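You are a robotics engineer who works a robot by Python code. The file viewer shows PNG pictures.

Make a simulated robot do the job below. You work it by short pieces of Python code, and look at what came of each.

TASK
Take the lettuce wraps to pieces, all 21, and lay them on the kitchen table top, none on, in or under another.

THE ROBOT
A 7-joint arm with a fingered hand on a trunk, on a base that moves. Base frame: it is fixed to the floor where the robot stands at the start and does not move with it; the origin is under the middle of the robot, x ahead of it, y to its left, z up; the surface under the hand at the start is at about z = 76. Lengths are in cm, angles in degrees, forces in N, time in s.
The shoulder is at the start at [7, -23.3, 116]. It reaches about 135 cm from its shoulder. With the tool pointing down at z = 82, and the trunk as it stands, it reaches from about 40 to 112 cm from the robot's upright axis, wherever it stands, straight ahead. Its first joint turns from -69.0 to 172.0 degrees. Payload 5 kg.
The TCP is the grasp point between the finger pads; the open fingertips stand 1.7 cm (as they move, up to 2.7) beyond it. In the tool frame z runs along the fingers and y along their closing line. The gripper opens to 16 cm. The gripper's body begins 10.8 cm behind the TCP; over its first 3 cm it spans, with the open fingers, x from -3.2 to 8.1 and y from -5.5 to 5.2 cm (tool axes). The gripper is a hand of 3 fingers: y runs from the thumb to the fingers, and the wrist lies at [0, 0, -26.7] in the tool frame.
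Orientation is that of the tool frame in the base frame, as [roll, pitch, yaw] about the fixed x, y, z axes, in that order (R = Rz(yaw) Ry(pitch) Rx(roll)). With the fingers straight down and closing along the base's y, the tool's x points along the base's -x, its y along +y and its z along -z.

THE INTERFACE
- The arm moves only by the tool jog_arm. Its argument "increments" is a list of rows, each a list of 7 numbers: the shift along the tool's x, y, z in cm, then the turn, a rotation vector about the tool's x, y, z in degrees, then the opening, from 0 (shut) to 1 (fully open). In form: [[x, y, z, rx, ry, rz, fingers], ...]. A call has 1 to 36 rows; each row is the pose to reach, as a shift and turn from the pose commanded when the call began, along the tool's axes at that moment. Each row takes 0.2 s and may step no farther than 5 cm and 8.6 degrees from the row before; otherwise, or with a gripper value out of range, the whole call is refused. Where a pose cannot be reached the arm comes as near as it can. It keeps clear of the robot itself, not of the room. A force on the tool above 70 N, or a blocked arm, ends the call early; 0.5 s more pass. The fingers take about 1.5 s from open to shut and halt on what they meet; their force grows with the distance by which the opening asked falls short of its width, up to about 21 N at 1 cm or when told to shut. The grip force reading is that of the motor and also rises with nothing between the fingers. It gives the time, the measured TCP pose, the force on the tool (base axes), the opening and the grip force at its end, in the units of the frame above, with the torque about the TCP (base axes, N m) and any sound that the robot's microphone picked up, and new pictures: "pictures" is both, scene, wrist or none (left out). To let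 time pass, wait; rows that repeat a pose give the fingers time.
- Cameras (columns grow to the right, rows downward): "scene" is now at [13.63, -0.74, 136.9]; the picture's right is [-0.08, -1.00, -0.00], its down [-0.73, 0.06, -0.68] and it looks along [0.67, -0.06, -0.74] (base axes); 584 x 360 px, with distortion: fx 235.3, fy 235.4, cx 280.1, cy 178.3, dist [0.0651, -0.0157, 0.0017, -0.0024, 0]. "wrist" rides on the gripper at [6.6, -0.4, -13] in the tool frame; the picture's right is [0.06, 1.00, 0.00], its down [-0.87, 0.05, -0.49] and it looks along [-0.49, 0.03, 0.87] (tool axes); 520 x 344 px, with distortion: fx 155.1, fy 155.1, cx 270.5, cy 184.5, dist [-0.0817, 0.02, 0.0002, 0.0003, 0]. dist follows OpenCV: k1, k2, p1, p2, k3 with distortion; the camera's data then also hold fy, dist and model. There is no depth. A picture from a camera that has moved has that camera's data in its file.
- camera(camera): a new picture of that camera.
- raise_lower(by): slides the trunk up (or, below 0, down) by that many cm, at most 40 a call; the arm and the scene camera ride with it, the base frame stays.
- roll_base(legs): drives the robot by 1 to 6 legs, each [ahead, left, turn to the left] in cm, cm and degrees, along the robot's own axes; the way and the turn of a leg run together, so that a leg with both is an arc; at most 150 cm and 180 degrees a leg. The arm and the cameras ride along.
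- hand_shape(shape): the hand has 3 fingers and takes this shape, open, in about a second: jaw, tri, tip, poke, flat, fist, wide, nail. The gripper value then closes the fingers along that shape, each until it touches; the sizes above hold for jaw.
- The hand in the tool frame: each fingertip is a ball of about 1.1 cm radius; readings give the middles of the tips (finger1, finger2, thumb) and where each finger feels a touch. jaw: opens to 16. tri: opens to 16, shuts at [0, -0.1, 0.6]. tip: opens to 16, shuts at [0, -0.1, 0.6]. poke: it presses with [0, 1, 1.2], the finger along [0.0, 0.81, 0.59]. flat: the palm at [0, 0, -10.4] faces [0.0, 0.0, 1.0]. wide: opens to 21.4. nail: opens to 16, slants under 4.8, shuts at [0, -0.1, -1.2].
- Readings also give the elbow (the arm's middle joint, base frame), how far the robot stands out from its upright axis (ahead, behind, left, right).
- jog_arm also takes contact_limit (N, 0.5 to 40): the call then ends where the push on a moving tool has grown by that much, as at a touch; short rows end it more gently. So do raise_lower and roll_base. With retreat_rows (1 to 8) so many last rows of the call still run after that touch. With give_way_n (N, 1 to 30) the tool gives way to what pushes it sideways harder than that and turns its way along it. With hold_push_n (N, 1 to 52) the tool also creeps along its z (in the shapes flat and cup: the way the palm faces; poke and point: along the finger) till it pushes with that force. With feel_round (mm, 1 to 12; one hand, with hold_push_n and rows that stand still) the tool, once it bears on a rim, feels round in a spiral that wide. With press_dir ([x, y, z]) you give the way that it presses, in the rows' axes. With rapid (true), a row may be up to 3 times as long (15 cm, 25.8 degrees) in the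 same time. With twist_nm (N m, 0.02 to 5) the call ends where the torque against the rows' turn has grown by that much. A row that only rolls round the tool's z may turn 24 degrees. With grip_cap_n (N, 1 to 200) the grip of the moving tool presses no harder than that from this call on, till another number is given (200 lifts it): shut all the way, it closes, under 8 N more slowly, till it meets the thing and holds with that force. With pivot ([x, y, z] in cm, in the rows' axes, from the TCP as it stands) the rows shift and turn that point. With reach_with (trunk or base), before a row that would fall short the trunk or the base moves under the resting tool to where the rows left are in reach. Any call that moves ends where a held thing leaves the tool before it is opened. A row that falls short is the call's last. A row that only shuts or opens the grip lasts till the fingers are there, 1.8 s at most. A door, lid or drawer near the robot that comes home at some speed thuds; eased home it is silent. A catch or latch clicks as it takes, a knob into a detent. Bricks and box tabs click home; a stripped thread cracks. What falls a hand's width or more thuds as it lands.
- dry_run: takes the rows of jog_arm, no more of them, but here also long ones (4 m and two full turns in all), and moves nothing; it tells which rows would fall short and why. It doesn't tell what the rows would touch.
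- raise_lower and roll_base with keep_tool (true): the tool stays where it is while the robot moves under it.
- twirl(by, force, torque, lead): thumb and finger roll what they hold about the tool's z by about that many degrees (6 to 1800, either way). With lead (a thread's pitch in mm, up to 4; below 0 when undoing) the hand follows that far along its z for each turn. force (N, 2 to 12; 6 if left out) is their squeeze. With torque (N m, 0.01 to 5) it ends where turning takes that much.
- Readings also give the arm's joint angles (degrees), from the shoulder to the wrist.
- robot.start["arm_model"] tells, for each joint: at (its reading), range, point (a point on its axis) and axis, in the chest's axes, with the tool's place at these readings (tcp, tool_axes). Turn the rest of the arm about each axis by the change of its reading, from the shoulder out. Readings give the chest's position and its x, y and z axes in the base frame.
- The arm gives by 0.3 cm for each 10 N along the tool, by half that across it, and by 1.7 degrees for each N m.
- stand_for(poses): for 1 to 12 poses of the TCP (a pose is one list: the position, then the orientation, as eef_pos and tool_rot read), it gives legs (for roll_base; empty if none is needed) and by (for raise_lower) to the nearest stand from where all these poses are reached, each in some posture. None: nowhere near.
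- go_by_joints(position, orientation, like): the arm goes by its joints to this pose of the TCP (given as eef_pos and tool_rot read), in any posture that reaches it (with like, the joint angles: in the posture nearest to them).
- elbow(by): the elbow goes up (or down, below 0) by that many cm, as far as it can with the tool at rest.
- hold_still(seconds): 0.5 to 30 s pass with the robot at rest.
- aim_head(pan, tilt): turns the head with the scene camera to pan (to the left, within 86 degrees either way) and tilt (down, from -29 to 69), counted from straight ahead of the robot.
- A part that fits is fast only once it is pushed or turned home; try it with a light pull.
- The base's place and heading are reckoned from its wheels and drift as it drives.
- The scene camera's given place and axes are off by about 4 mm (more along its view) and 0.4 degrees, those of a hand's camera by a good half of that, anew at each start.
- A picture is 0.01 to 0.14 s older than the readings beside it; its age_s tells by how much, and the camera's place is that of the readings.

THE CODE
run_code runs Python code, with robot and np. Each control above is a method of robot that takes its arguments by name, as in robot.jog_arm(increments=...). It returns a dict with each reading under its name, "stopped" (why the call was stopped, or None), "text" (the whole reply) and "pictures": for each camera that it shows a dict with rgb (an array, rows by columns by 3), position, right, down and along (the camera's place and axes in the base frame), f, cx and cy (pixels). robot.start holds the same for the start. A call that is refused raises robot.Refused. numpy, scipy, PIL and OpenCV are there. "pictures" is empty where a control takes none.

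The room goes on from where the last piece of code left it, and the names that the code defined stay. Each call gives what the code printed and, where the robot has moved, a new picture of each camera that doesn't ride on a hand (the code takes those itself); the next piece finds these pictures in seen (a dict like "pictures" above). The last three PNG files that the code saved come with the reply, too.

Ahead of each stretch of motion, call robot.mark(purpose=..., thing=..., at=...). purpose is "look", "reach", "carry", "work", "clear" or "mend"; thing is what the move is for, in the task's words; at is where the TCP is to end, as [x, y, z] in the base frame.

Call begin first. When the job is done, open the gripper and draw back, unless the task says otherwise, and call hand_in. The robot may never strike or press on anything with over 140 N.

Request:
begin()

```text
The code runs in /workdir/runs/start0.
t: 0.0
eef_pos: [62.72, 29.52, 102.19]
tool_rot: [179.9, -0.1, -180.0]
force: [-0.6, 0.5, -0.3]
moment: [0.01, 0.01, 0.04]
grip_width: 15.97
grip_force: 0.1
shape: jaw
fingertips: [[1.48, 9.0, 0.68], [-1.52, 8.99, 0.71], [0.0, -9.25, 0.5]]
joint angles: [116.2, -6.4, -93.8, 88.6, -83.7, 26.0, 95.6]
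elbow: [56.82, -13.22, 139.85]
trunk travel left (down, up): [-55.0, 39.0]
robot x, y, heading: [0.32, -0.1, -0.1]
stands out: [68.2, 28.0, 39.8, 31.0]
chest position: [0.53, -0.05, 115.9]
chest axes: [[1.0, 0.0, -0.0045], [0.0, 1.0, 0.0004], [0.0045, -0.0004, 1.0]]
head pan, tilt: [-4.9, 47.1]
at 0 s; pictures: scene
```

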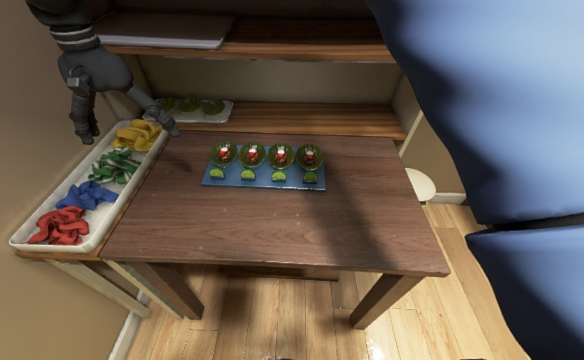

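```python
import numpy as np, cv2, json
from PIL import Image
for k,v in robot.start.items():
    if k!='pictures': print(k, v)
for c,p in robot.start['pictures'].items():
    print(c, {k:v for k,v in p.items() if k!='rgb'})
def save(p,name,box=None,s=3):
    im=p['rgb'] if isinstance(p,dict) else p
    if box: im=im[box[1]:box[3],box[0]:box[2]]
    im=cv2.resize(im,None,fx=s,fy=s,interpolation=cv2.INTER_CUBIC)
    Image.fromarray(im).save(name)
p=robot.camera(camera='scene')['pictures']['scene']
w=robot.camera(camera='wrist')['pictures']['wrist']
save(p,'a.png',s=3)
save(p,'b.png',(190,125,340,200),10)
save(w,'c.png',s=3)
```

```text
stopped None
text t: 0.0
eef_pos: [62.72, 29.52, 102.19]
tool_rot: [179.9, -0.1, -180.0]
force: [-0.6, 0.5, -0.3]
moment: [0.01, 0.01, 0.04]
grip_width: 15.97
grip_force: 0.1
shape: jaw
fingertips: [[1.48, 9.0, 0.68], [-1.52, 8.99, 0.71], [0.0, -9.25, 0.5]]
joint angles: [116.2, -6.4, -93.8, 88.6, -83.7, 26.0, 95.6]
elbow: [56.82, -13.22, 139.85]
trunk travel left (down, up): [-55.0, 39.0]
robot x, y, heading: [0.32, -0.1, -0.1]
stands out: [68.2, 28.0, 39.8, 31.0]
chest position: [0.53, -0.05, 115.9]
chest axes: [[1.0, 0.0, -0.0045], [0.0, 1.0, 0.0004], [0.0045, -0.0004, 1.0]]
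head pan, tilt: [-4.9, 47.1]
t 0.0
eef_pos [62.72, 29.52, 102.19]
tool_rot [179.9, -0.1, -180.0]
force [-0.6, 0.5, -0.3]
moment [0.01, 0.01, 0.04]
grip_width 15.97
grip_force 0.1
shape jaw
fingertips [[1.48, 9.0, 0.68], [-1.52, 8.99, 0.71], [0.0, -9.25, 0.5]]
joint angles [116.2, -6.4, -93.8, 88.6, -83.7, 26.0, 95.6]
elbow [56.82, -13.22, 139.85]
trunk travel left (down, up) [-55.0, 39.0]
robot x, y, heading [0.32, -0.1, -0.1]
stands out [68.2, 28.0, 39.8, 31.0]
chest position [0.53, -0.05, 115.9]
chest axes [[1.0, 0.0, -0.0045], [0.0, 1.0, 0.0004], [0.0045, -0.0004, 1.0]]
head pan, tilt [-4.9, 47.1]
arm_model {'at': [116.2, -6.42, -93.84, 88.64, -83.71, 25.99, 95.62], 'range': [[-66.0, 170.0], [-23.0, 147.0], [-147.0, 147.0], [2.0, 144.0], [-84.0, 84.0], [-115.0, 115.0], [-172.0, 172.0]], 'point': [[6.47, -14.48, 0.09], [6.47, -23.27, 0.09], [21.46, -21.38, 7.55], [56.17, -13.24, 24.54], [57.46, 29.25, 22.0], [61.63, 29.65, 13.56], [61.68, 29.64, 8.06]], 'axis': [[0.0, -1.0, 0.0004], [0.4456, -0.0004, -0.8952], [0.8896, 0.112, 0.4428], [-0.4513, 0.0669, 0.8899], [0.891, 0.0884, 0.4452], [-0.098, 0.9952, -0.0014], [0.008, -0.0006, -1.0]], 'slides': [False, False, False, False, False, False, False], 'tcp': [61.85, 29.63, -13.11], 'tool_axes': [[-1.0, -0.0001, -0.008], [-0.0001, 1.0, -0.0006], [0.008, -0.0006, -1.0]]}
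scene {'position': array([ 13.63,  -0.74, 136.9 ]), 'right': array([-8.460e-02, -9.964e-01, -1.000e-04]), 'down': array([-0.7331,  0.0623, -0.6773]), 'along': array([ 0.6749, -0.0573, -0.7357]), 'f': 235.3, 'cx': 280.1, 'cy': 178.3, 'fy': 235.4, 'dist': array([ 0.0651, -0.0157,  0.0017, -0.0024,  0.    ]), 'model': 'radial', 'age_s': 0.02}
wrist {'position': array([ 56.22,  29.16, 115.27]), 'right': array([-6.250e-02,  9.981e-01,  3.000e-04]), 'down': array([0.8699, 0.0543, 0.4903]), 'along': array([ 0.4893,  0.0309, -0.8716]), 'f': 155.1, 'cx': 270.5, 'cy': 184.5, 'fy': 155.1, 'dist': array([-0.0817,  0.02  ,  0.0002,  0.0003,  0.    ]), 'model': 'radial', 'age_s': 0.016}
at 0 s; pictures: a.png, b.png, c.png
```

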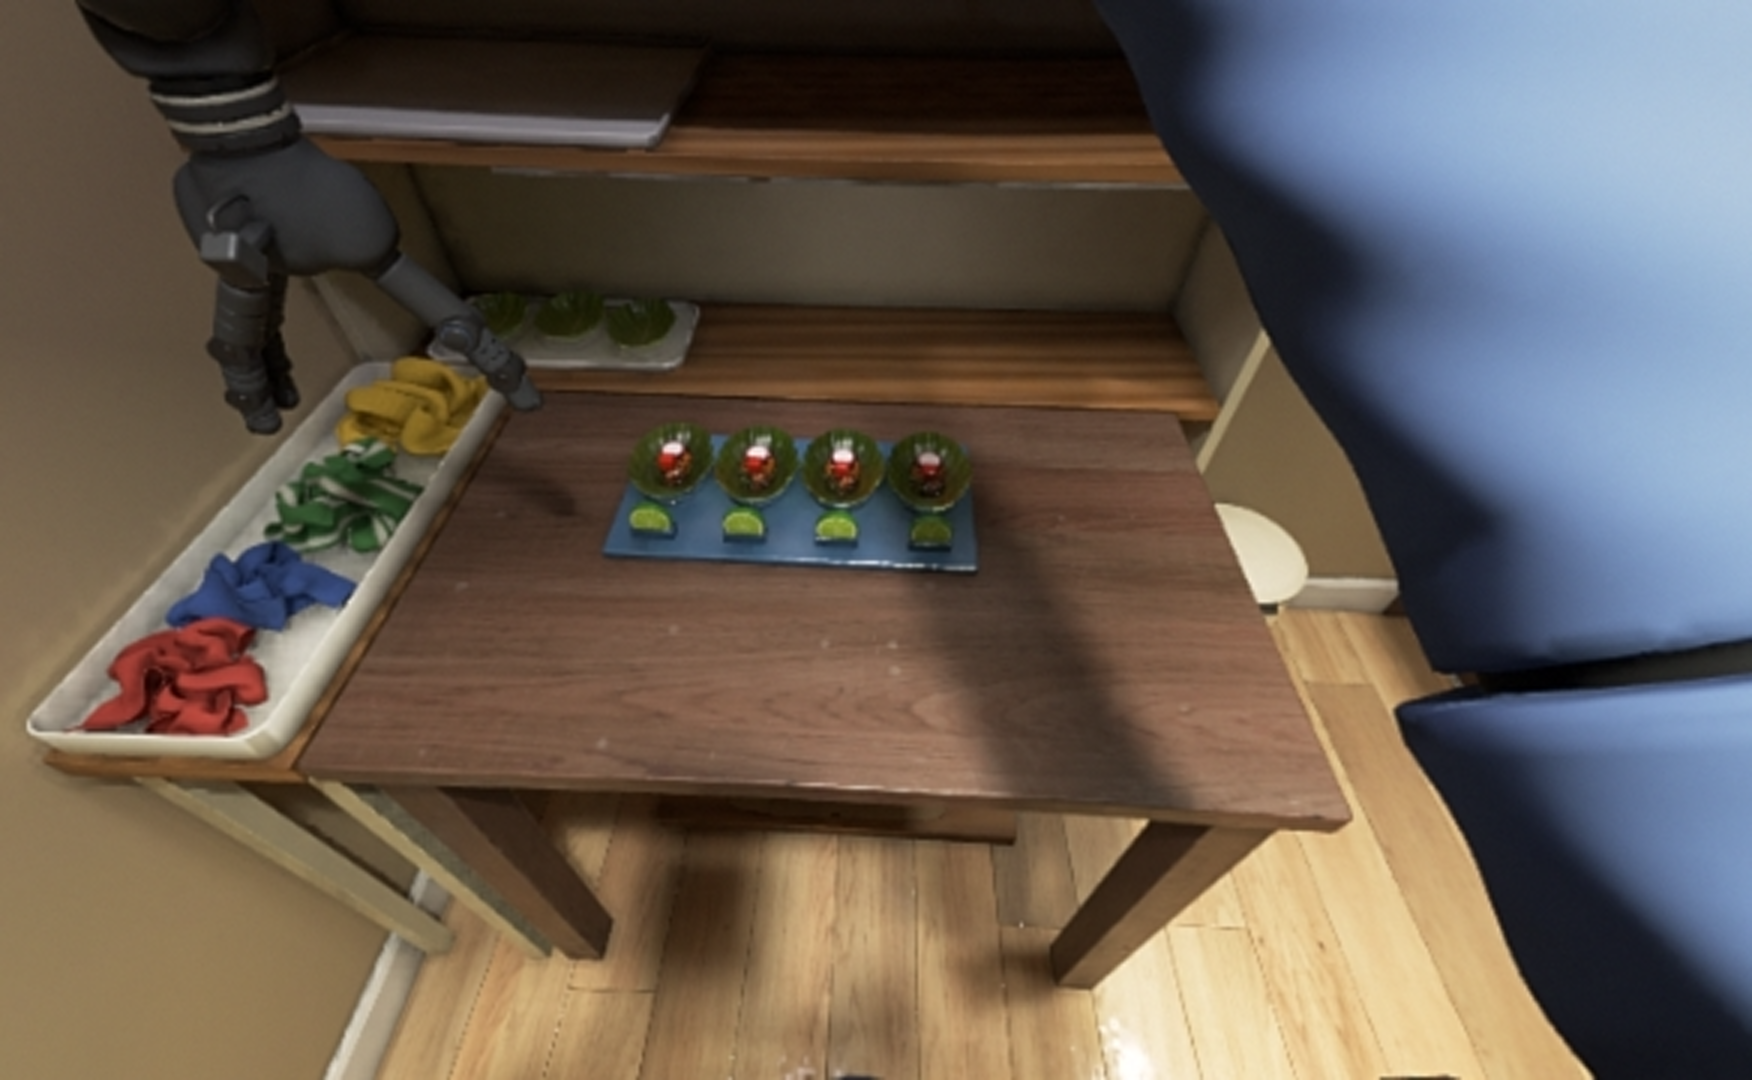

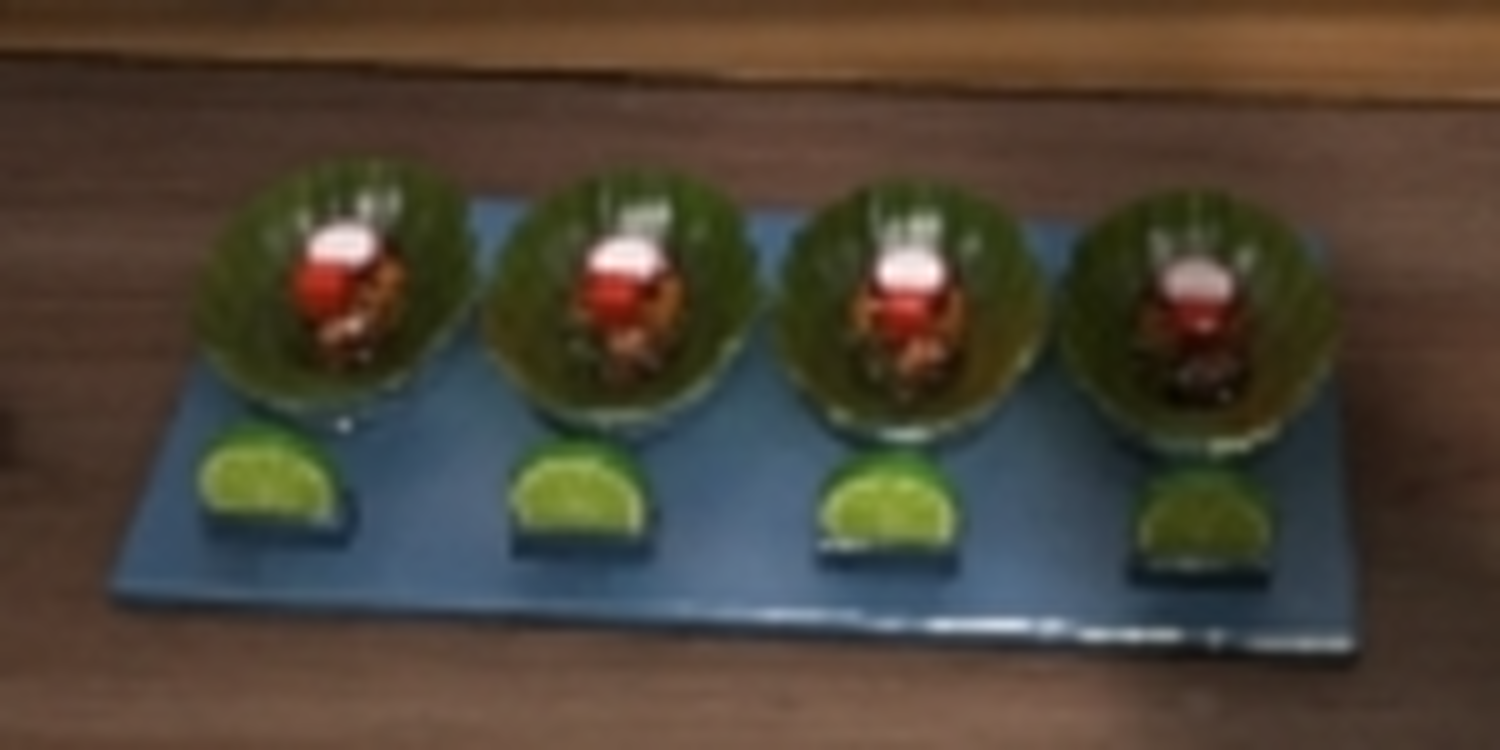

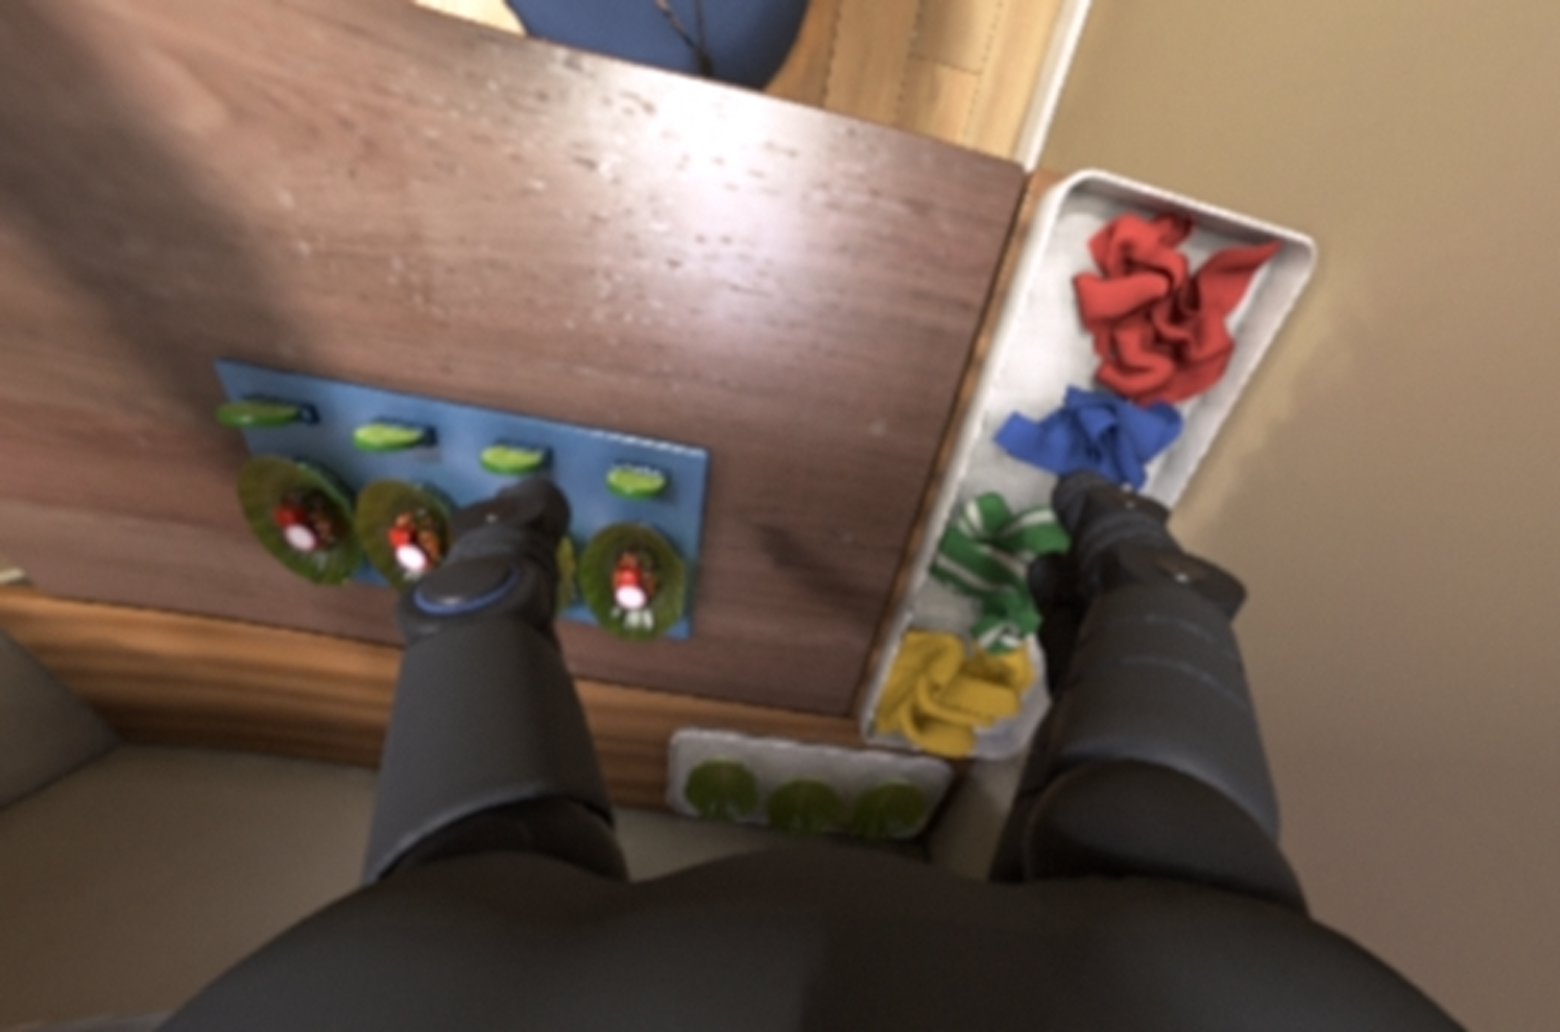

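```python
from scipy.spatial.transform import Rotation as Rot
def K_(p): return np.array([[p['f'],0,p['cx']],[0,p.get('fy',p['f']),p['cy']],[0,0,1.]])
def Rc(p):
    M=np.array([p['right'],p['down'],p['along']],float)
    u,s,vt=np.linalg.svd(M); return u@vt
def ray(p,u,v):
    x=cv2.undistortPointsIter(np.array([[[u,v]]],float),K_(p),np.array(p['dist'],float),None,None,(3,100,1e-9))[0,0]
    d=Rc(p).T@np.array([x[0],x[1],1.]); return d/np.linalg.norm(d)
def onz(p,u,v,z):
    d=ray(p,u,v); o=np.array(p['position'],float); return o+d*(z-o[2])/d[2]
def proj(p,X):
    X=np.atleast_2d(np.array(X,float)); Xc=(X-np.array(p['position']))@Rc(p).T
    uv,_=cv2.projectPoints(Xc,np.zeros(3),np.zeros(3),K_(p),np.array(p['dist'],float)); return uv[:,0]
def tri(obs):
    A=np.zeros((3,3));b=np.zeros(3)
    for p,u,v in obs:
        d=ray(p,u,v);M=np.eye(3)-np.outer(d,d);A+=M;b+=M@np.array(p['position'])
    X=np.linalg.solve(A,b)
    return X,[np.round(proj(p,X)[0]-[u,v],1) for p,u,v in obs]
def ortho(p,z,x0,x1,y0,y1,ppc=20):
    xs=np.arange(x1,x0,-1/ppc); ys=np.arange(y1,y0,-1/ppc)
    YY,XX=np.meshgrid(ys,xs)
    P=np.stack([XX.ravel(),YY.ravel(),np.full(XX.size,z)],1)
    Xc=(P-np.array(p['position']))@Rc(p).T
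    x=Xc[:,0]/Xc[:,2];y=Xc[:,1]/Xc[:,2];r2=x*x+y*y
    k1,k2,p1,p2,k3=p['dist']
    f=1+k1*r2+k2*r2**2+k3*r2**3
    xd=x*f+2*p1*x*y+p2*(r2+2*x*x); yd=y*f+p1*(r2+2*y*y)+2*p2*x*y
    u=(p['f']*xd+p['cx']).reshape(XX.shape).astype(np.float32); v=(p.get('fy',p['f'])*yd+p['cy']).reshape(XX.shape).astype(np.float32)
    im=cv2.remap(p['rgb'],u,v,cv2.INTER_CUBIC)
    return im
def grid(im,x0,x1,y0,y1,ppc,step=5):
    im=im.copy()
    for x in np.arange(np.ceil(x0/step)*step,x1,step):
        r=int(round((x1-x)*ppc)); cv2.line(im,(0,r),(12,r),(255,255,0),1); cv2.putText(im,'%g'%x,(14,r+4),0,0.45,(255,255,0),1)
        for y in np.arange(np.ceil(y0/step)*step,y1,step):
            c=int(round((y1-y)*ppc)); cv2.drawMarker(im,(c,r),(255,255,0),cv2.MARKER_CROSS,5,1)
    for y in np.arange(np.ceil(y0/step)*step,y1,step):
        c=int(round((y1-y)*ppc)); cv2.line(im,(c,0),(c,12),(255,255,0),1); cv2.putText(im,'%g'%y,(c-8,26),0,0.45,(255,255,0),1)
    return im
def so(p,name,z,x0,x1,y0,y1,ppc=20,step=5):
    Image.fromarray(grid(ortho(p,z,x0,x1,y0,y1,ppc),x0,x1,y0,y1,ppc,step)).save(name)
S0,W0=p,w
def f3(u,v): return ((u+.5)/3-.5,(v+.5)/3-.5)
def f10(u,v): return (190+(u+.5)/10-.5,125+(v+.5)/10-.5)
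pairs={'board near left':(f10(110,588),f3(708,451)),'board near right':(f10(1358,645),f3(217,361)),'table near left':(f3(298,768),f3(1026,168)),
'radish1':(f10(342,245),f3(630,596)),'radish3':(f10(910,268),f3(410,557)),'radish4':(f10(1197,280),f3(299,537)),'tom1':(f10(324,290),f3(626,577)),'lime1':(f10(268,470),f3(636,484)),'lime2':(f10(580,485),f3(513,460))}
for k,(a,b) in pairs.items(): print(k,*[np.round(x,2) for x in tri([(S0,*a),(W0,*b)])])
so(S0,'a.png',76,25,100,-55,45,14)
so(W0,'b.png',76,25,100,-55,45,14)
save(W0,'c.png',(60,110,250,225),8)
```

```text
board near left [68.04 21.21 77.59] [[ 0.  -0. ]
 [ 0.1 -0.1]]
board near right [ 62.69 -20.01  76.61] [[-0.1  0.3]
 [-0.3  0.3]]
table near left [46.49 43.94 75.5 ] [[ 2.2 -0.5]
 [ 2.3 -1. ]]
radish1 [80.97 14.08 80.9 ] [[-0.1  0.3]
 [-0.2  0.4]]
radish3 [78.47 -6.36 80.45] [[-0.1  0.4]
 [-0.4  0.5]]
radish4 [ 77.09 -16.69  80.31] [[-0.1  0.4]
 [-0.4  0.5]]
tom1 [78.41 14.36 81.31] [[ 0.2 -0.3]
 [ 0.3 -0.4]]
lime1 [70.27 15.79 80.37] [[-0.1  0.2]
 [-0.2  0.2]]
lime2 [68.96  5.57 79.96] [[-0.2  0.5]
 [-0.5  0.6]]
at 0 s; pictures: a.png, b.png, c.png
```

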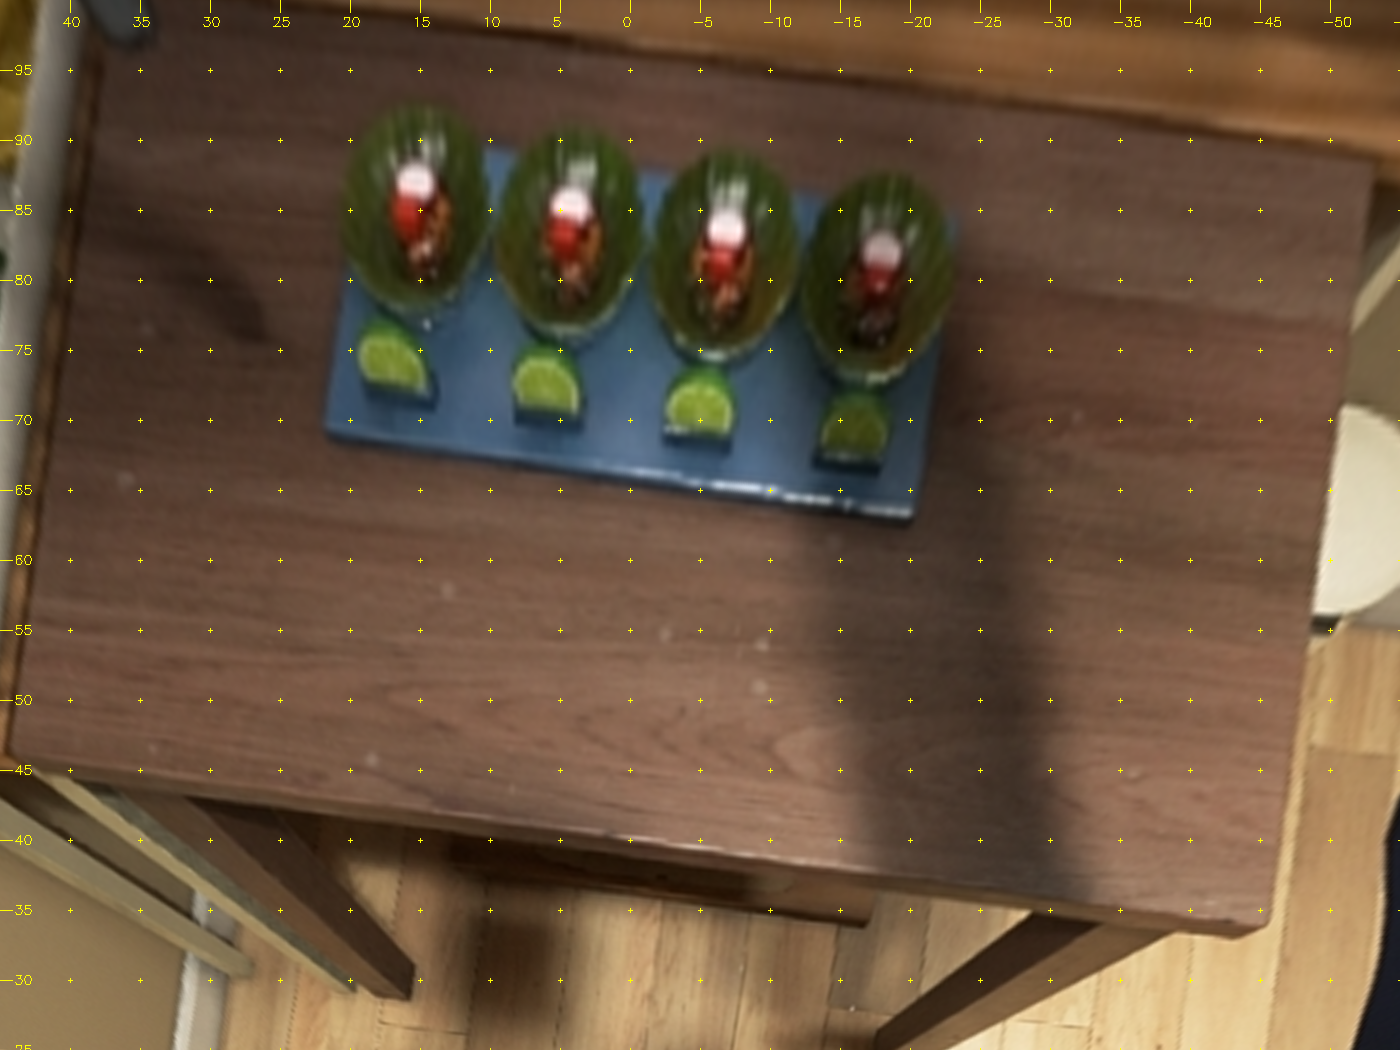

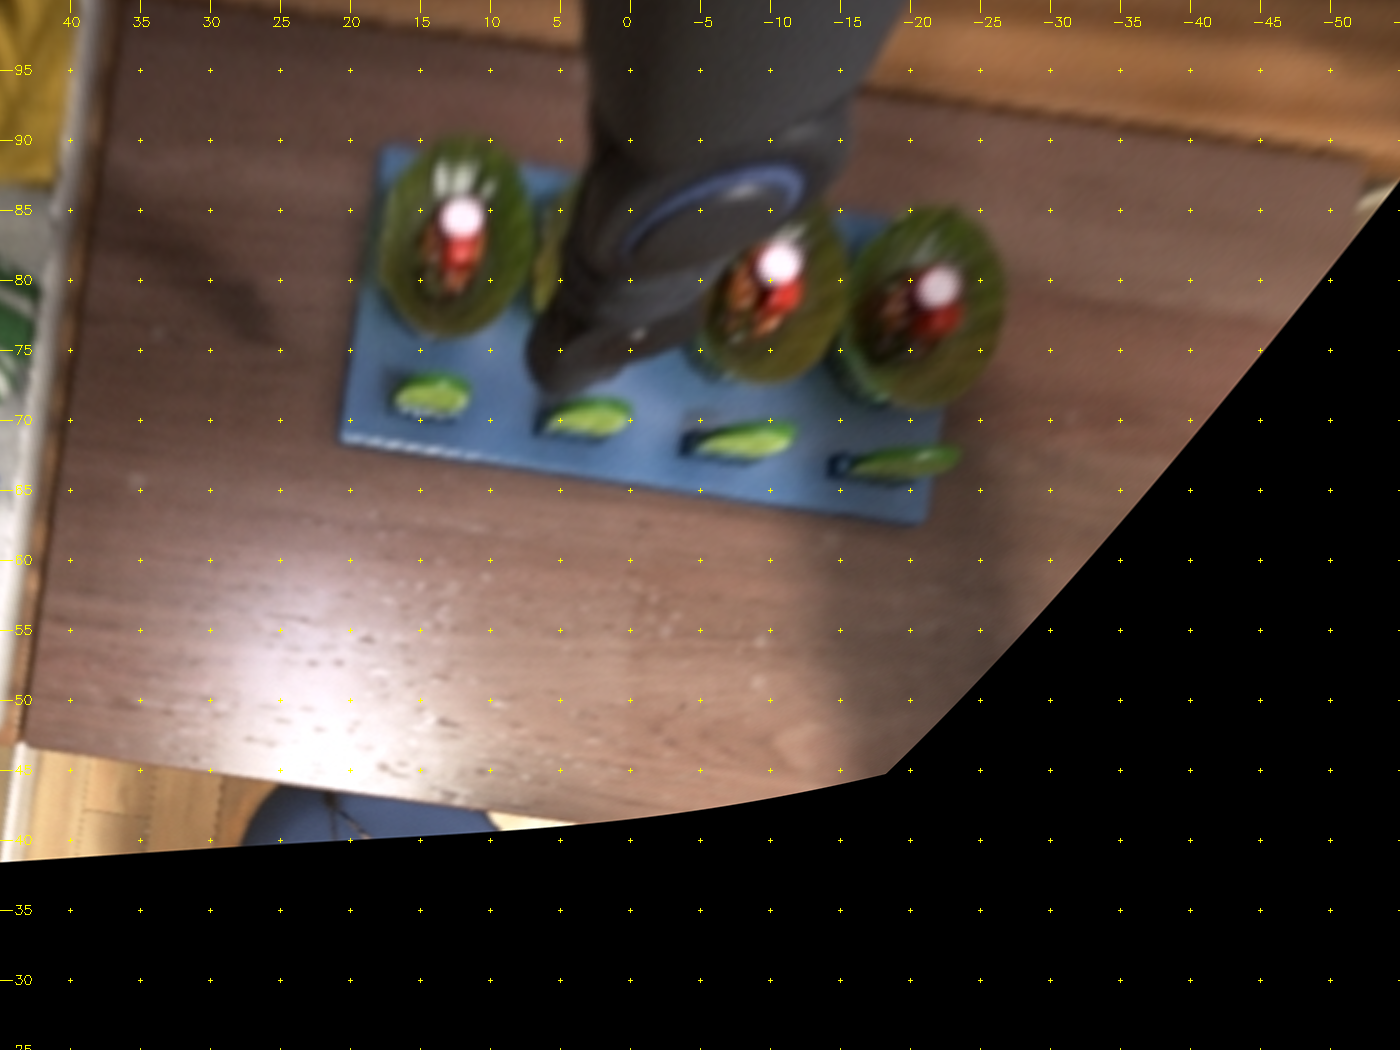

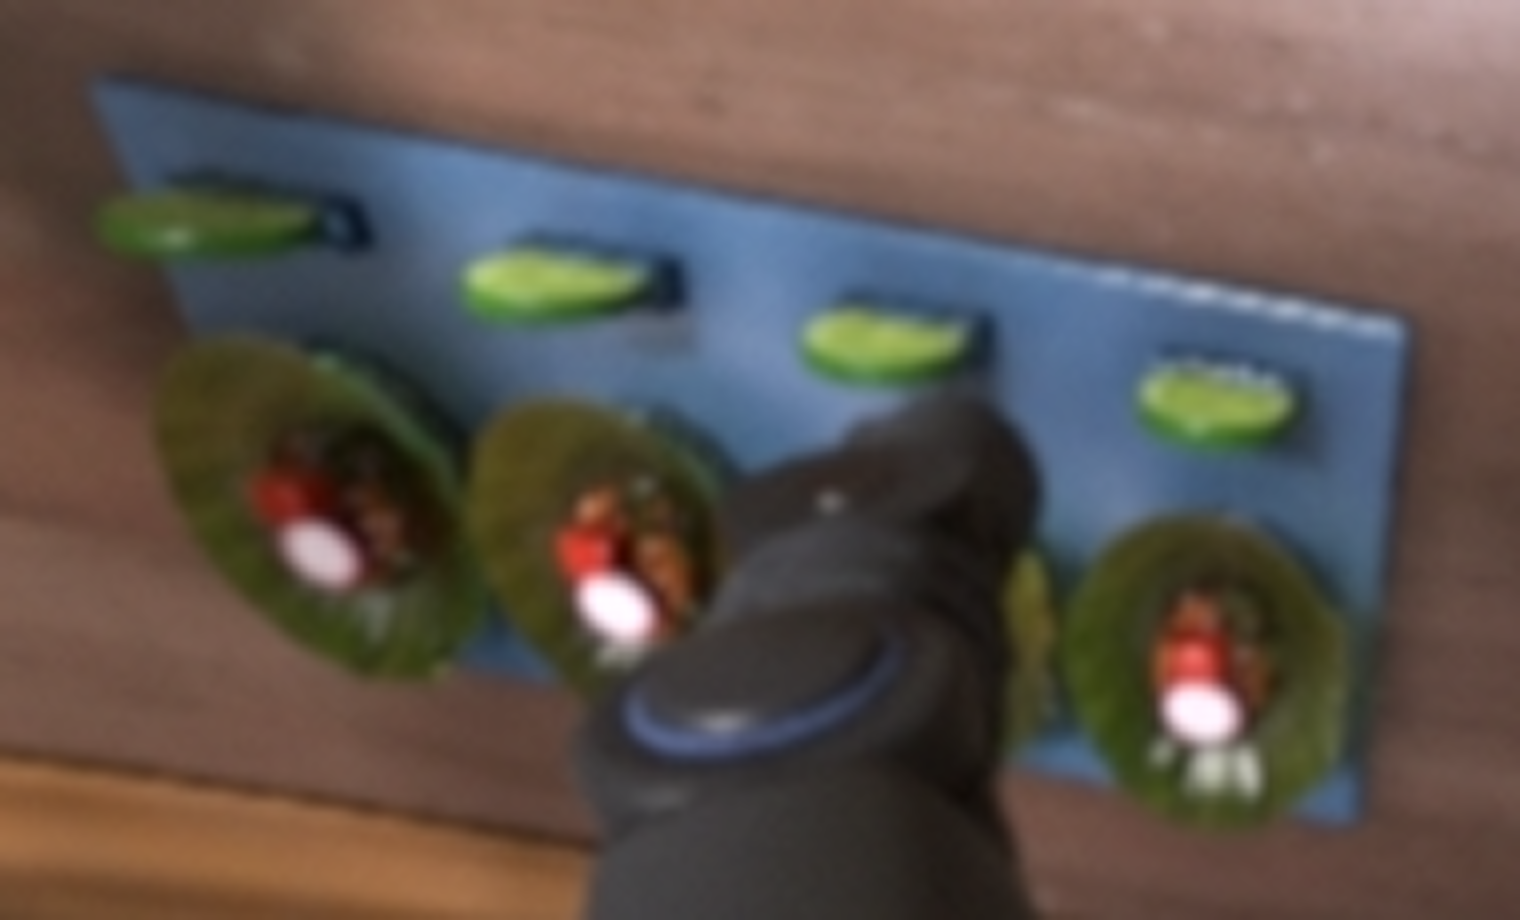

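```python
from scipy.spatial.transform import Slerp
R0=np.diag([-1.,1,-1])
YAW=-7.3
def ori(yaw=YAW,tilt=0,roll=0):
    return Rot.from_euler('z',yaw,degrees=True).as_matrix()@Rot.from_euler('y',tilt,degrees=True).as_matrix()@Rot.from_euler('x',roll,degrees=True).as_matrix()@R0
def Rm(r): return Rot.from_euler('xyz',r['tool_rot'],degrees=True).as_matrix()
st={'p':np.array(robot.start['eef_pos'],float),'R':Rm(robot.start),'g':1.0,'r':robot.start}
LOG=[]
def brief(r):
    print('t',r['t'],'pos',r['eef_pos'],'rot',r['tool_rot'],'F',r['force'],'w',r['grip_width'],'gf',r['grip_force'],'stop',r['stopped'])
    known=['t','eef_pos','tool_rot','force','moment','grip_width','grip_force','shape','joint angles','elbow','trunk travel left (down, up)','robot x, y, heading','stands out','chest position','chest axes','head pan, tilt']
    for l in r['text'].split('\n'):
        if l.split(':')[0] not in known: print('   ',l)
    print('    q',r.get('joint angles'),'elbow',r.get('elbow'))
def mkrows(poses):
    rows=[]
    for P,R,g in poses:
        d=st['R'].T@(np.array(P)-st['p']); rv=Rot.from_matrix(st['R'].T@R).as_rotvec(degrees=True)
        rows.append([round(float(x),4) for x in [*d,*rv,min(1,max(0,g))]])
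    return rows
def path(wps,R=None,g=None,v=4.0,rad=4.0,w=7.0,gspan=(0,1),rspan=(0,1),n=None,start=None):
    """smooth path from the commanded pose through wps (rounded corners), eased at both ends"""
    p0,Ra,g0=(st['p'],st['R'],st['g']) if start is None else start
    R=Ra if R is None else R; g=g0 if g is None else g
    P=[np.array(p0,float)]+[np.array(x,float) for x in wps]
    pts=[P[0]]
    for i in range(1,len(P)-1):
        a,b,c=P[i-1],P[i],P[i+1]; la,lc=np.linalg.norm(b-a),np.linalg.norm(c-b)
        ra=min(rad,la*(0.5 if i>1 else 0.7)); rc=min(rad,lc*(0.5 if i<len(P)-2 else 0.7))
        s=b+(a-b)/la*ra; e=b+(c-b)/lc*rc
        for t in np.linspace(0,1,15): pts.append((1-t)**2*s+2*t*(1-t)*b+t*t*e)
    pts.append(P[-1]); pts=np.array(pts)
    L=np.r_[0,np.cumsum(np.linalg.norm(np.diff(pts,axis=0),axis=1)+1e-9)]
    ang=np.degrees(Rot.from_matrix(Ra.T@R).magnitude())
    sl=Slerp([0,1],Rot.from_matrix([Ra,R]))
    def ease(t,a=0.3):
        vm=1/(1-a)
        return vm*t*t/(2*a) if t<a else (1-vm*(1-t)**2/(2*a) if t>1-a else vm*(t-a/2))
    def sub(s,sp): return min(1,max(0,(s-sp[0])/(sp[1]-sp[0])))
    if n is None: n=int(max(2,np.ceil(L[-1]/v/0.7),np.ceil(ang/w/0.7/(rspan[1]-rspan[0]))))
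    out=[]
    for k in range(1,n+1):
        s=ease(k/n)
        out.append((np.array([np.interp(s*L[-1],L,pts[:,j]) for j in range(3)]),sl(sub(s,rspan)).as_matrix(),g0+(g-g0)*sub(s,gspan)))
    return out
def run(poses,quiet=False,**kw):
    r=robot.jog_arm(increments=mkrows(poses),**kw)
    if r['stopped'] is None: st['p'],st['R'],st['g']=np.array(poses[-1][0],float),poses[-1][1],poses[-1][2]
    else: st['p'],st['R'],st['g']=np.array(r['eef_pos'],float),Rm(r),poses[-1][2]
    st['r']=r; LOG.append(r)
    if not quiet: brief(r)
    return r
def dry(poses): print(robot.dry_run(increments=mkrows(poses))['text'])
dry(path([[78,14.3,90]],ori(),0.3))
for P in [[77,-17,80],[45,-20,77],[52,30,77],[45,0,77],[70,-38,78]]:
    dry([(np.array(P,float),ori(),0.3)])
dry([(np.array([70,15,80.]),ori(tilt=45),0.3)])
dry([(np.array([70,15,80.]),ori(tilt=-45),0.3)])
dry([(np.array([55,15,77.]),ori(tilt=45),0.3)])
dry([(np.array([55,15,77.]),ori(tilt=-45),0.3)])
```

```text
every row is in reach
fingertips at the last pose, as now bent (base frame): [[77.6, 23.5, 89.5], [80.6, 23.1, 89.5], [76.8, 5.2, 89.7]]
every row is in reach
fingertips at the last pose, as now bent (base frame): [[76.6, -7.9, 79.6], [79.6, -8.2, 79.6], [75.8, -26.1, 79.8]]
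would fall short: row 1 (row 1: joint 3, 4 at its end (1 is at the shoulder); short by 1.2 cm and 1.0 degrees; the last pose is in reach with the trunk moved by 5.0 cm; with reach_with the robot looks for a place from which the rows are in reach)
fingertips at the last pose, as now bent (base frame): [[44.6, -10.9, 76.5], [47.6, -11.3, 76.5], [43.8, -29.1, 76.7]]
every row is in reach
fingertips at the last pose, as now bent (base frame): [[51.6, 39.1, 76.4], [54.6, 38.7, 76.4], [50.8, 20.9, 76.7]]
every row is in reach
fingertips at the last pose, as now bent (base frame): [[44.6, 9.1, 76.5], [47.6, 8.7, 76.5], [43.8, -9.1, 76.7]]
every row is in reach
fingertips at the last pose, as now bent (base frame): [[69.6, -28.9, 77.6], [72.6, -29.2, 77.6], [68.8, -47.1, 77.8]]
every row is in reach
fingertips at the last pose, as now bent (base frame): [[69.6, 24.1, 80.7], [71.7, 23.9, 78.6], [68.5, 5.9, 79.9]]
every row is in reach
fingertips at the last pose, as now bent (base frame): [[70.6, 24.0, 78.6], [72.7, 23.7, 80.8], [69.2, 5.8, 79.9]]
every row is in reach
fingertips at the last pose, as now bent (base frame): [[54.6, 24.1, 77.7], [56.7, 23.9, 75.6], [53.5, 5.9, 76.8]]
every row is in reach
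fingertips at the last pose, as now bent (base frame): [[55.6, 24.0, 75.6], [57.7, 23.7, 77.7], [54.2, 5.8, 76.8]]
at 0 s; pictures: scene
```

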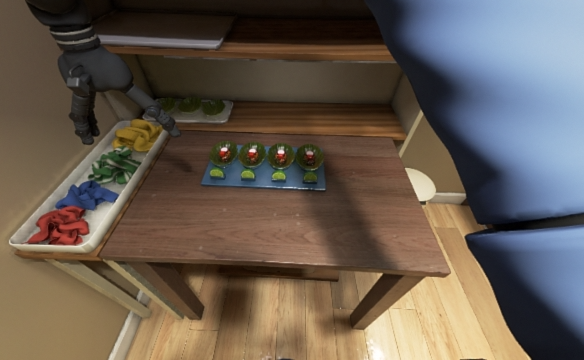

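```python
robot.mark(purpose='reach',thing='radish slice of the first lettuce wrap',at=[80.9,14.1,81.5])
r=robot.hand_shape(shape='tip'); brief(r)
r=run(path([[78,15.5,94],[80.6,14.2,88]],ori(),0.33,rad=8),pictures='both')
W1=r['pictures']['wrist']; S1=r['pictures']['scene']
save(W1,'a.png',s=3)
save(W1,'b.png',(170,70,370,250),7)
```

```text
t 0.9 pos [62.71, 29.52, 102.18] rot [179.9, -0.1, -180.0] F [0.5, 0.6, 0.3] w 15.97 gf 0.1 stop None
    fingertips: [[1.48, 9.0, 0.68], [-1.52, 8.99, 0.71], [0.0, -9.25, 0.5]]
    q [116.2, -6.4, -93.8, 88.6, -83.7, 26.0, 95.6] elbow [56.82, -13.22, 139.85]
t 4.1 pos [80.61, 14.18, 88.34] rot [-179.9, -0.1, 172.9] F [0.0, -0.3, -0.2] w 5.25 gf 0.1 stop None
    fingertips: [[1.44, 3.63, 0.63], [-1.48, 3.58, 0.65], [0.05, -3.81, 0.51]]
    joints allow a turn about the tool's z of: [90.0, -280.0]
    q [115.0, 1.4, -118.9, 83.7, -64.7, 27.5, 89.2] elbow [58.83, -21.53, 138.01]
at 4 s; pictures: scene, a.png, b.png
```

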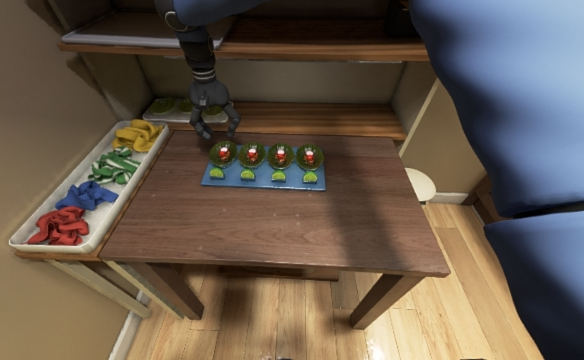

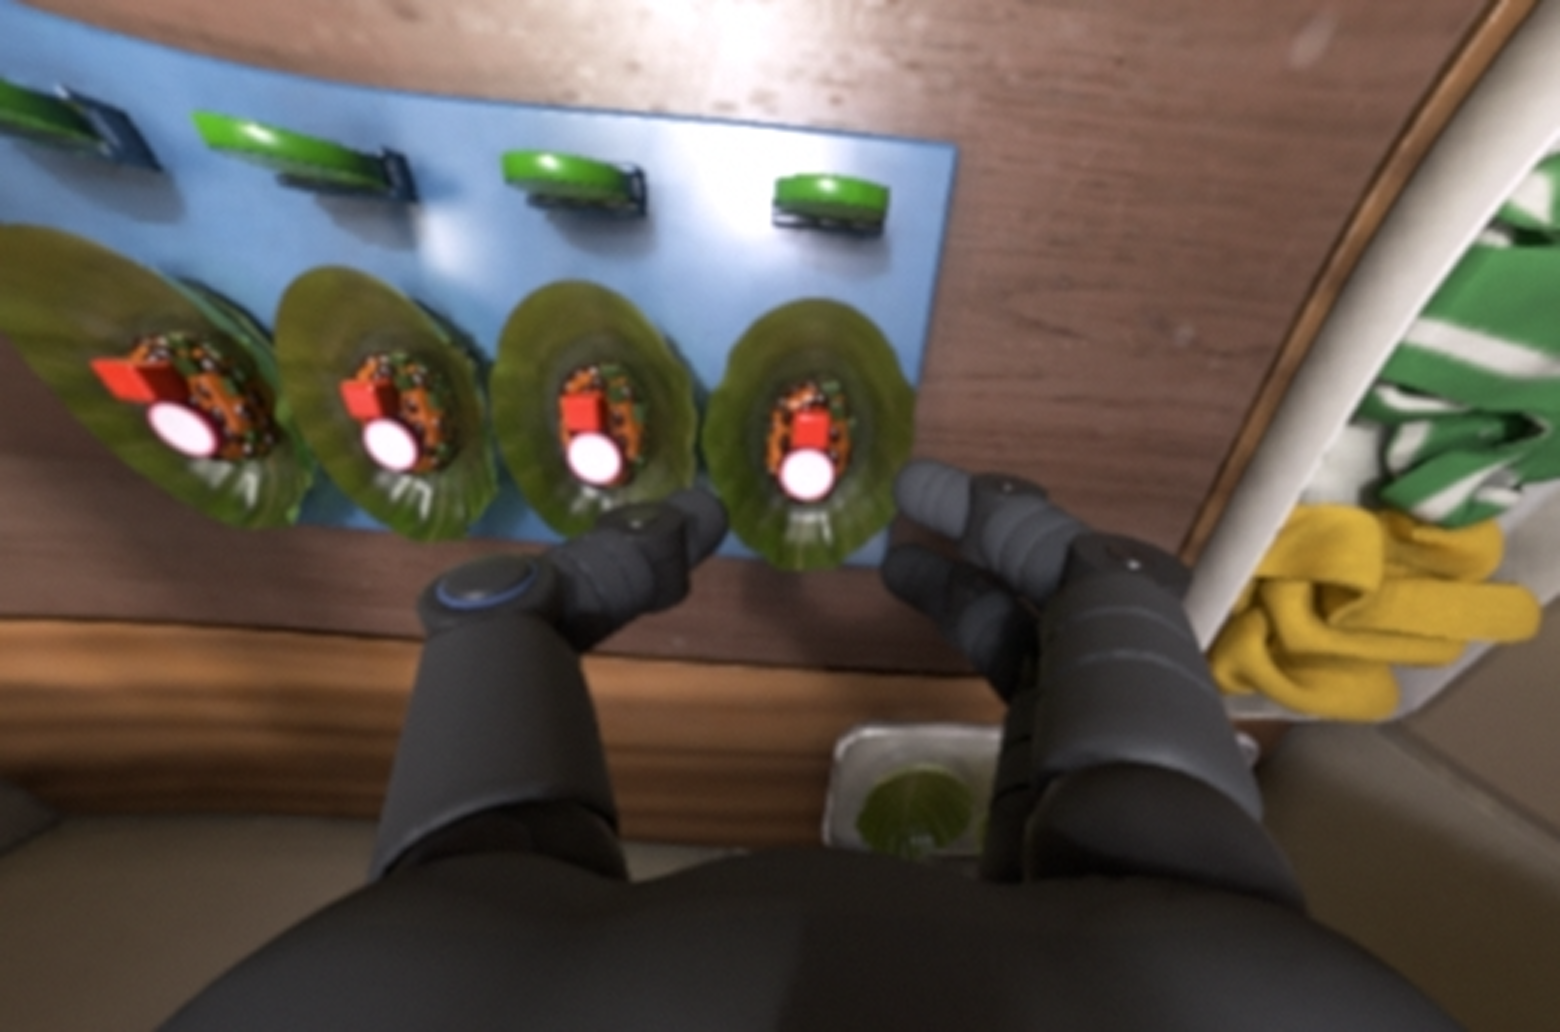

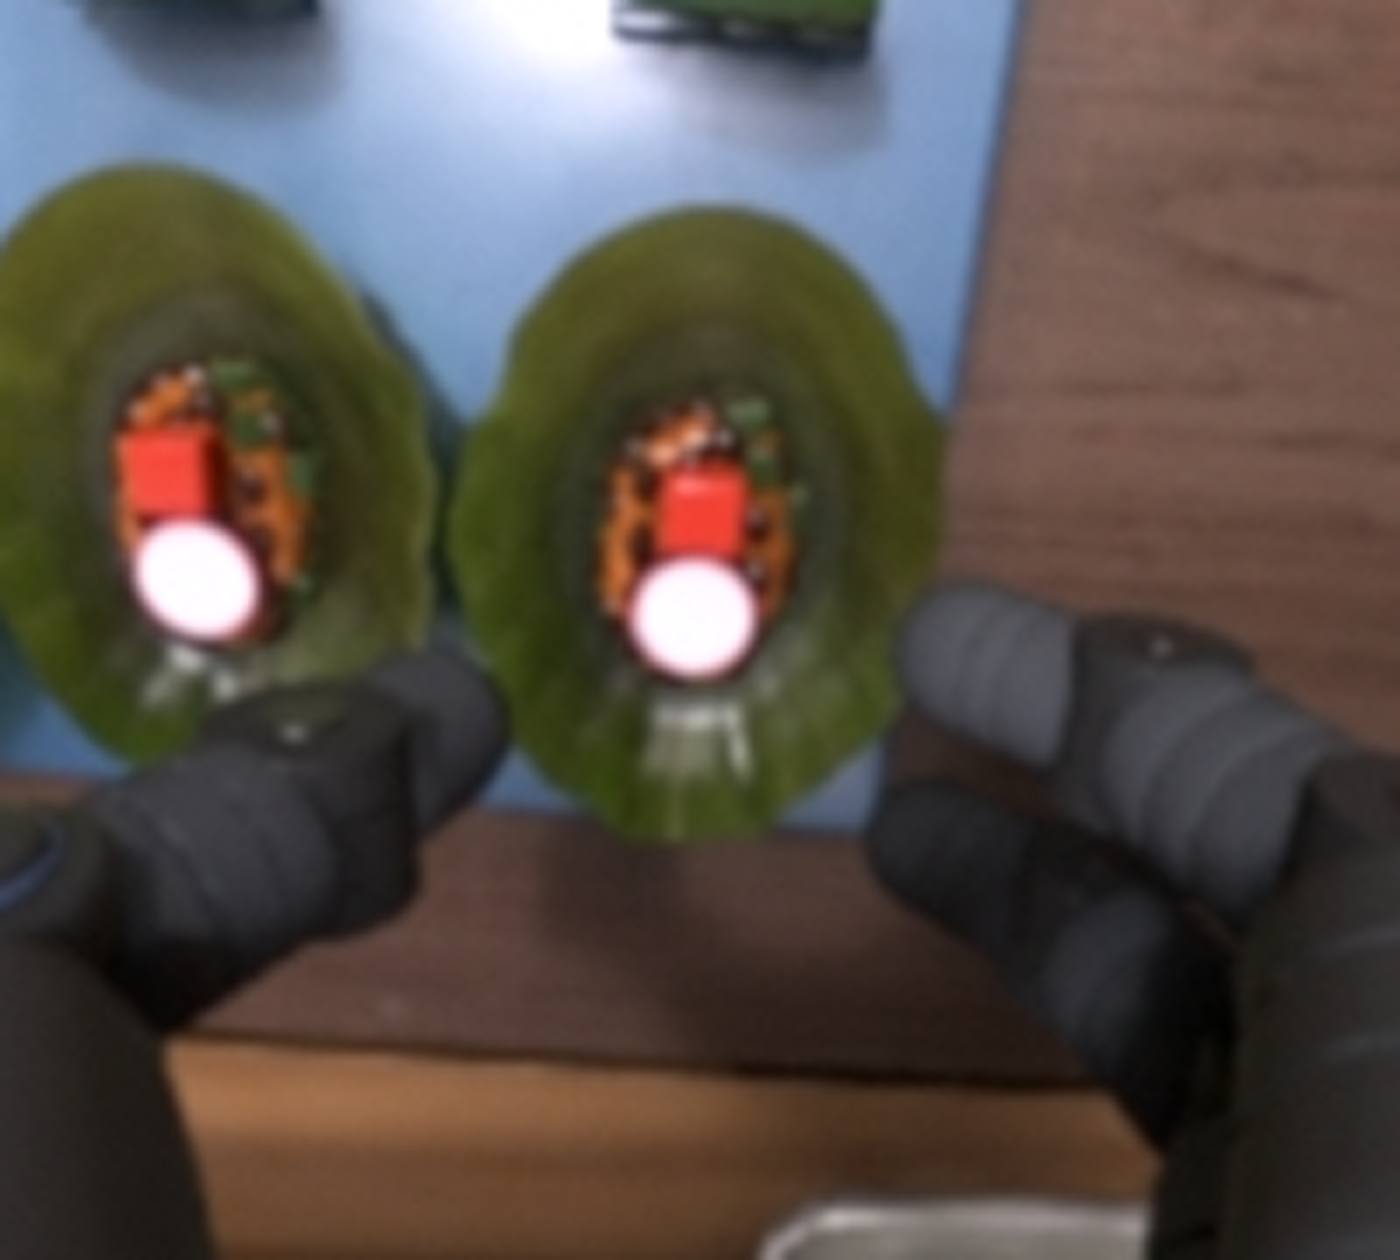

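```python
def avgpic(cam,n=6):
    ps=[robot.camera(camera=cam)['pictures'][cam] for _ in range(n)]
    p=dict(ps[-1]); p['rgb']=np.mean([q['rgb'] for q in ps],0).round().astype(np.uint8); return p
W1=avgpic('wrist',4)
print({k:v for k,v in W1.items() if k!='rgb'})
def blob(p,uv,kind,rad=16):
    im=p['rgb'].astype(np.float32); u,v=int(round(uv[0])),int(round(uv[1]))
    u0,v0=max(0,u-rad),max(0,v-rad); c=im[v0:v+rad+1,u0:u+rad+1]; s=8
    c=cv2.resize(c,None,fx=s,fy=s,interpolation=cv2.INTER_CUBIC)
    R,G,B=c[...,0],c[...,1],c[...,2]
    cc=(int((uv[1]-v0+.5)*s),int((uv[0]-u0+.5)*s))
    if kind=='white':
        k=c[cc[0]-2*s:cc[0]+2*s,cc[1]-2*s:cc[1]+2*s]
        m=(B>0.6*k[...,2].max())
    elif kind=='red': m=(R>2.6*G)&(R>2.6*B)&(R>110)
    m=cv2.morphologyEx(m.astype(np.uint8),cv2.MORPH_OPEN,np.ones((9,9),np.uint8))
    n,lab,stt,cen=cv2.connectedComponentsWithStats(m)
    i=1+np.argmin([np.hypot(cen[j][0]-cc[1],cen[j][1]-cc[0])/np.sqrt(stt[j,4]) for j in range(1,n)])
    cn=max(cv2.findContours((lab==i).astype(np.uint8),cv2.RETR_EXTERNAL,cv2.CHAIN_APPROX_NONE)[0],key=len)[:,0]
    return (cen[i]+.5)/s-.5+[u0,v0],(cn+.5)/s-.5+[u0,v0]
rad1=[f3(807,474),f3(594,458),f3(390,444),f3(182,428)]
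radS=[f10(342,245),f10(627,257),f10(910,268),f10(1197,280)]
rad0=[f3(630,596),None,f3(410,557),f3(299,537)]
for i in range(4):
    a,cn=blob(W1,rad1[i],'white',20); b,_=blob(S0,radS[i],'white',7)
    obs=[(W1,*a),(S0,*b)]
    print(i,'W1+S0',*[np.round(x,2) for x in tri(obs)])
    if rad0[i]:
        c,_=blob(W0,rad0[i],'white',9); X,e=tri([(W1,*a),(W0,*c)]); print('   W1+W0',np.round(X,2),e)
    Q=np.array([onz(W1,*q,80.7) for q in cn[::5]]); print('   ell',cv2.fitEllipse(Q[:,:2].astype(np.float32)))
so(W1,'a.png',80.7,66,88,-2,22,55,2)
save(W1,'b.png',(20,80,180,185),9)
save(W1,'c.png',(0,15,310,90),5)
```

```text
{'position': array([ 74.05,  14.55, 101.32]), 'right': array([ 0.0609,  0.9981, -0.003 ]), 'down': array([ 0.8692, -0.0515,  0.4917]), 'along': array([ 0.4906, -0.0326, -0.8708]), 'f': 155.1, 'cx': 270.5, 'cy': 184.5, 'fy': 155.1, 'dist': array([-0.0817,  0.02  ,  0.0002,  0.0003,  0.    ]), 'model': 'radial', 'age_s': 0.041}
0 W1+S0 [81.22 13.9  80.94] [[ 0.8 -0.4]
 [ 0.3 -0.1]]
   W1+W0 [81.6  13.76 80.03] [array([0. , 0.1]), array([-0., -0.])]
   ell ((81.38074493408203, 13.772612571716309), (2.3516147136688232, 2.3612582683563232), 74.52462768554688)
1 W1+S0 [79.95  3.85 80.68] [[-0.4  0.3]
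 [-0.1  0.1]]
   ell ((79.93157196044922, 3.913299322128296), (2.337562322616577, 2.41572642326355), 10.605146408081055)
2 W1+S0 [78.6  -6.35 80.48] [[-0.7  0.7]
 [-0.2  0.3]]
   W1+W0 [78.56 -6.43 80.22] [array([ 0.1, -0. ]), array([-0.1,  0. ])]
   ell ((78.4917221069336, -5.981820106506348), (2.334378957748413, 2.4268999099731445), 26.41883659362793)
3 W1+S0 [ 77.14 -16.71  80.31] [[-1.   0.8]
 [-0.2  0.4]]
   W1+W0 [ 77.06 -16.66  80.16] [array([ 0.2, -0.1]), array([-0.1,  0. ])]
   ell ((77.03350067138672, -15.88681411743164), (2.303483724594116, 2.407424211502075), 31.911279678344727)
at 4 s; pictures: a.png, b.png, c.png
```

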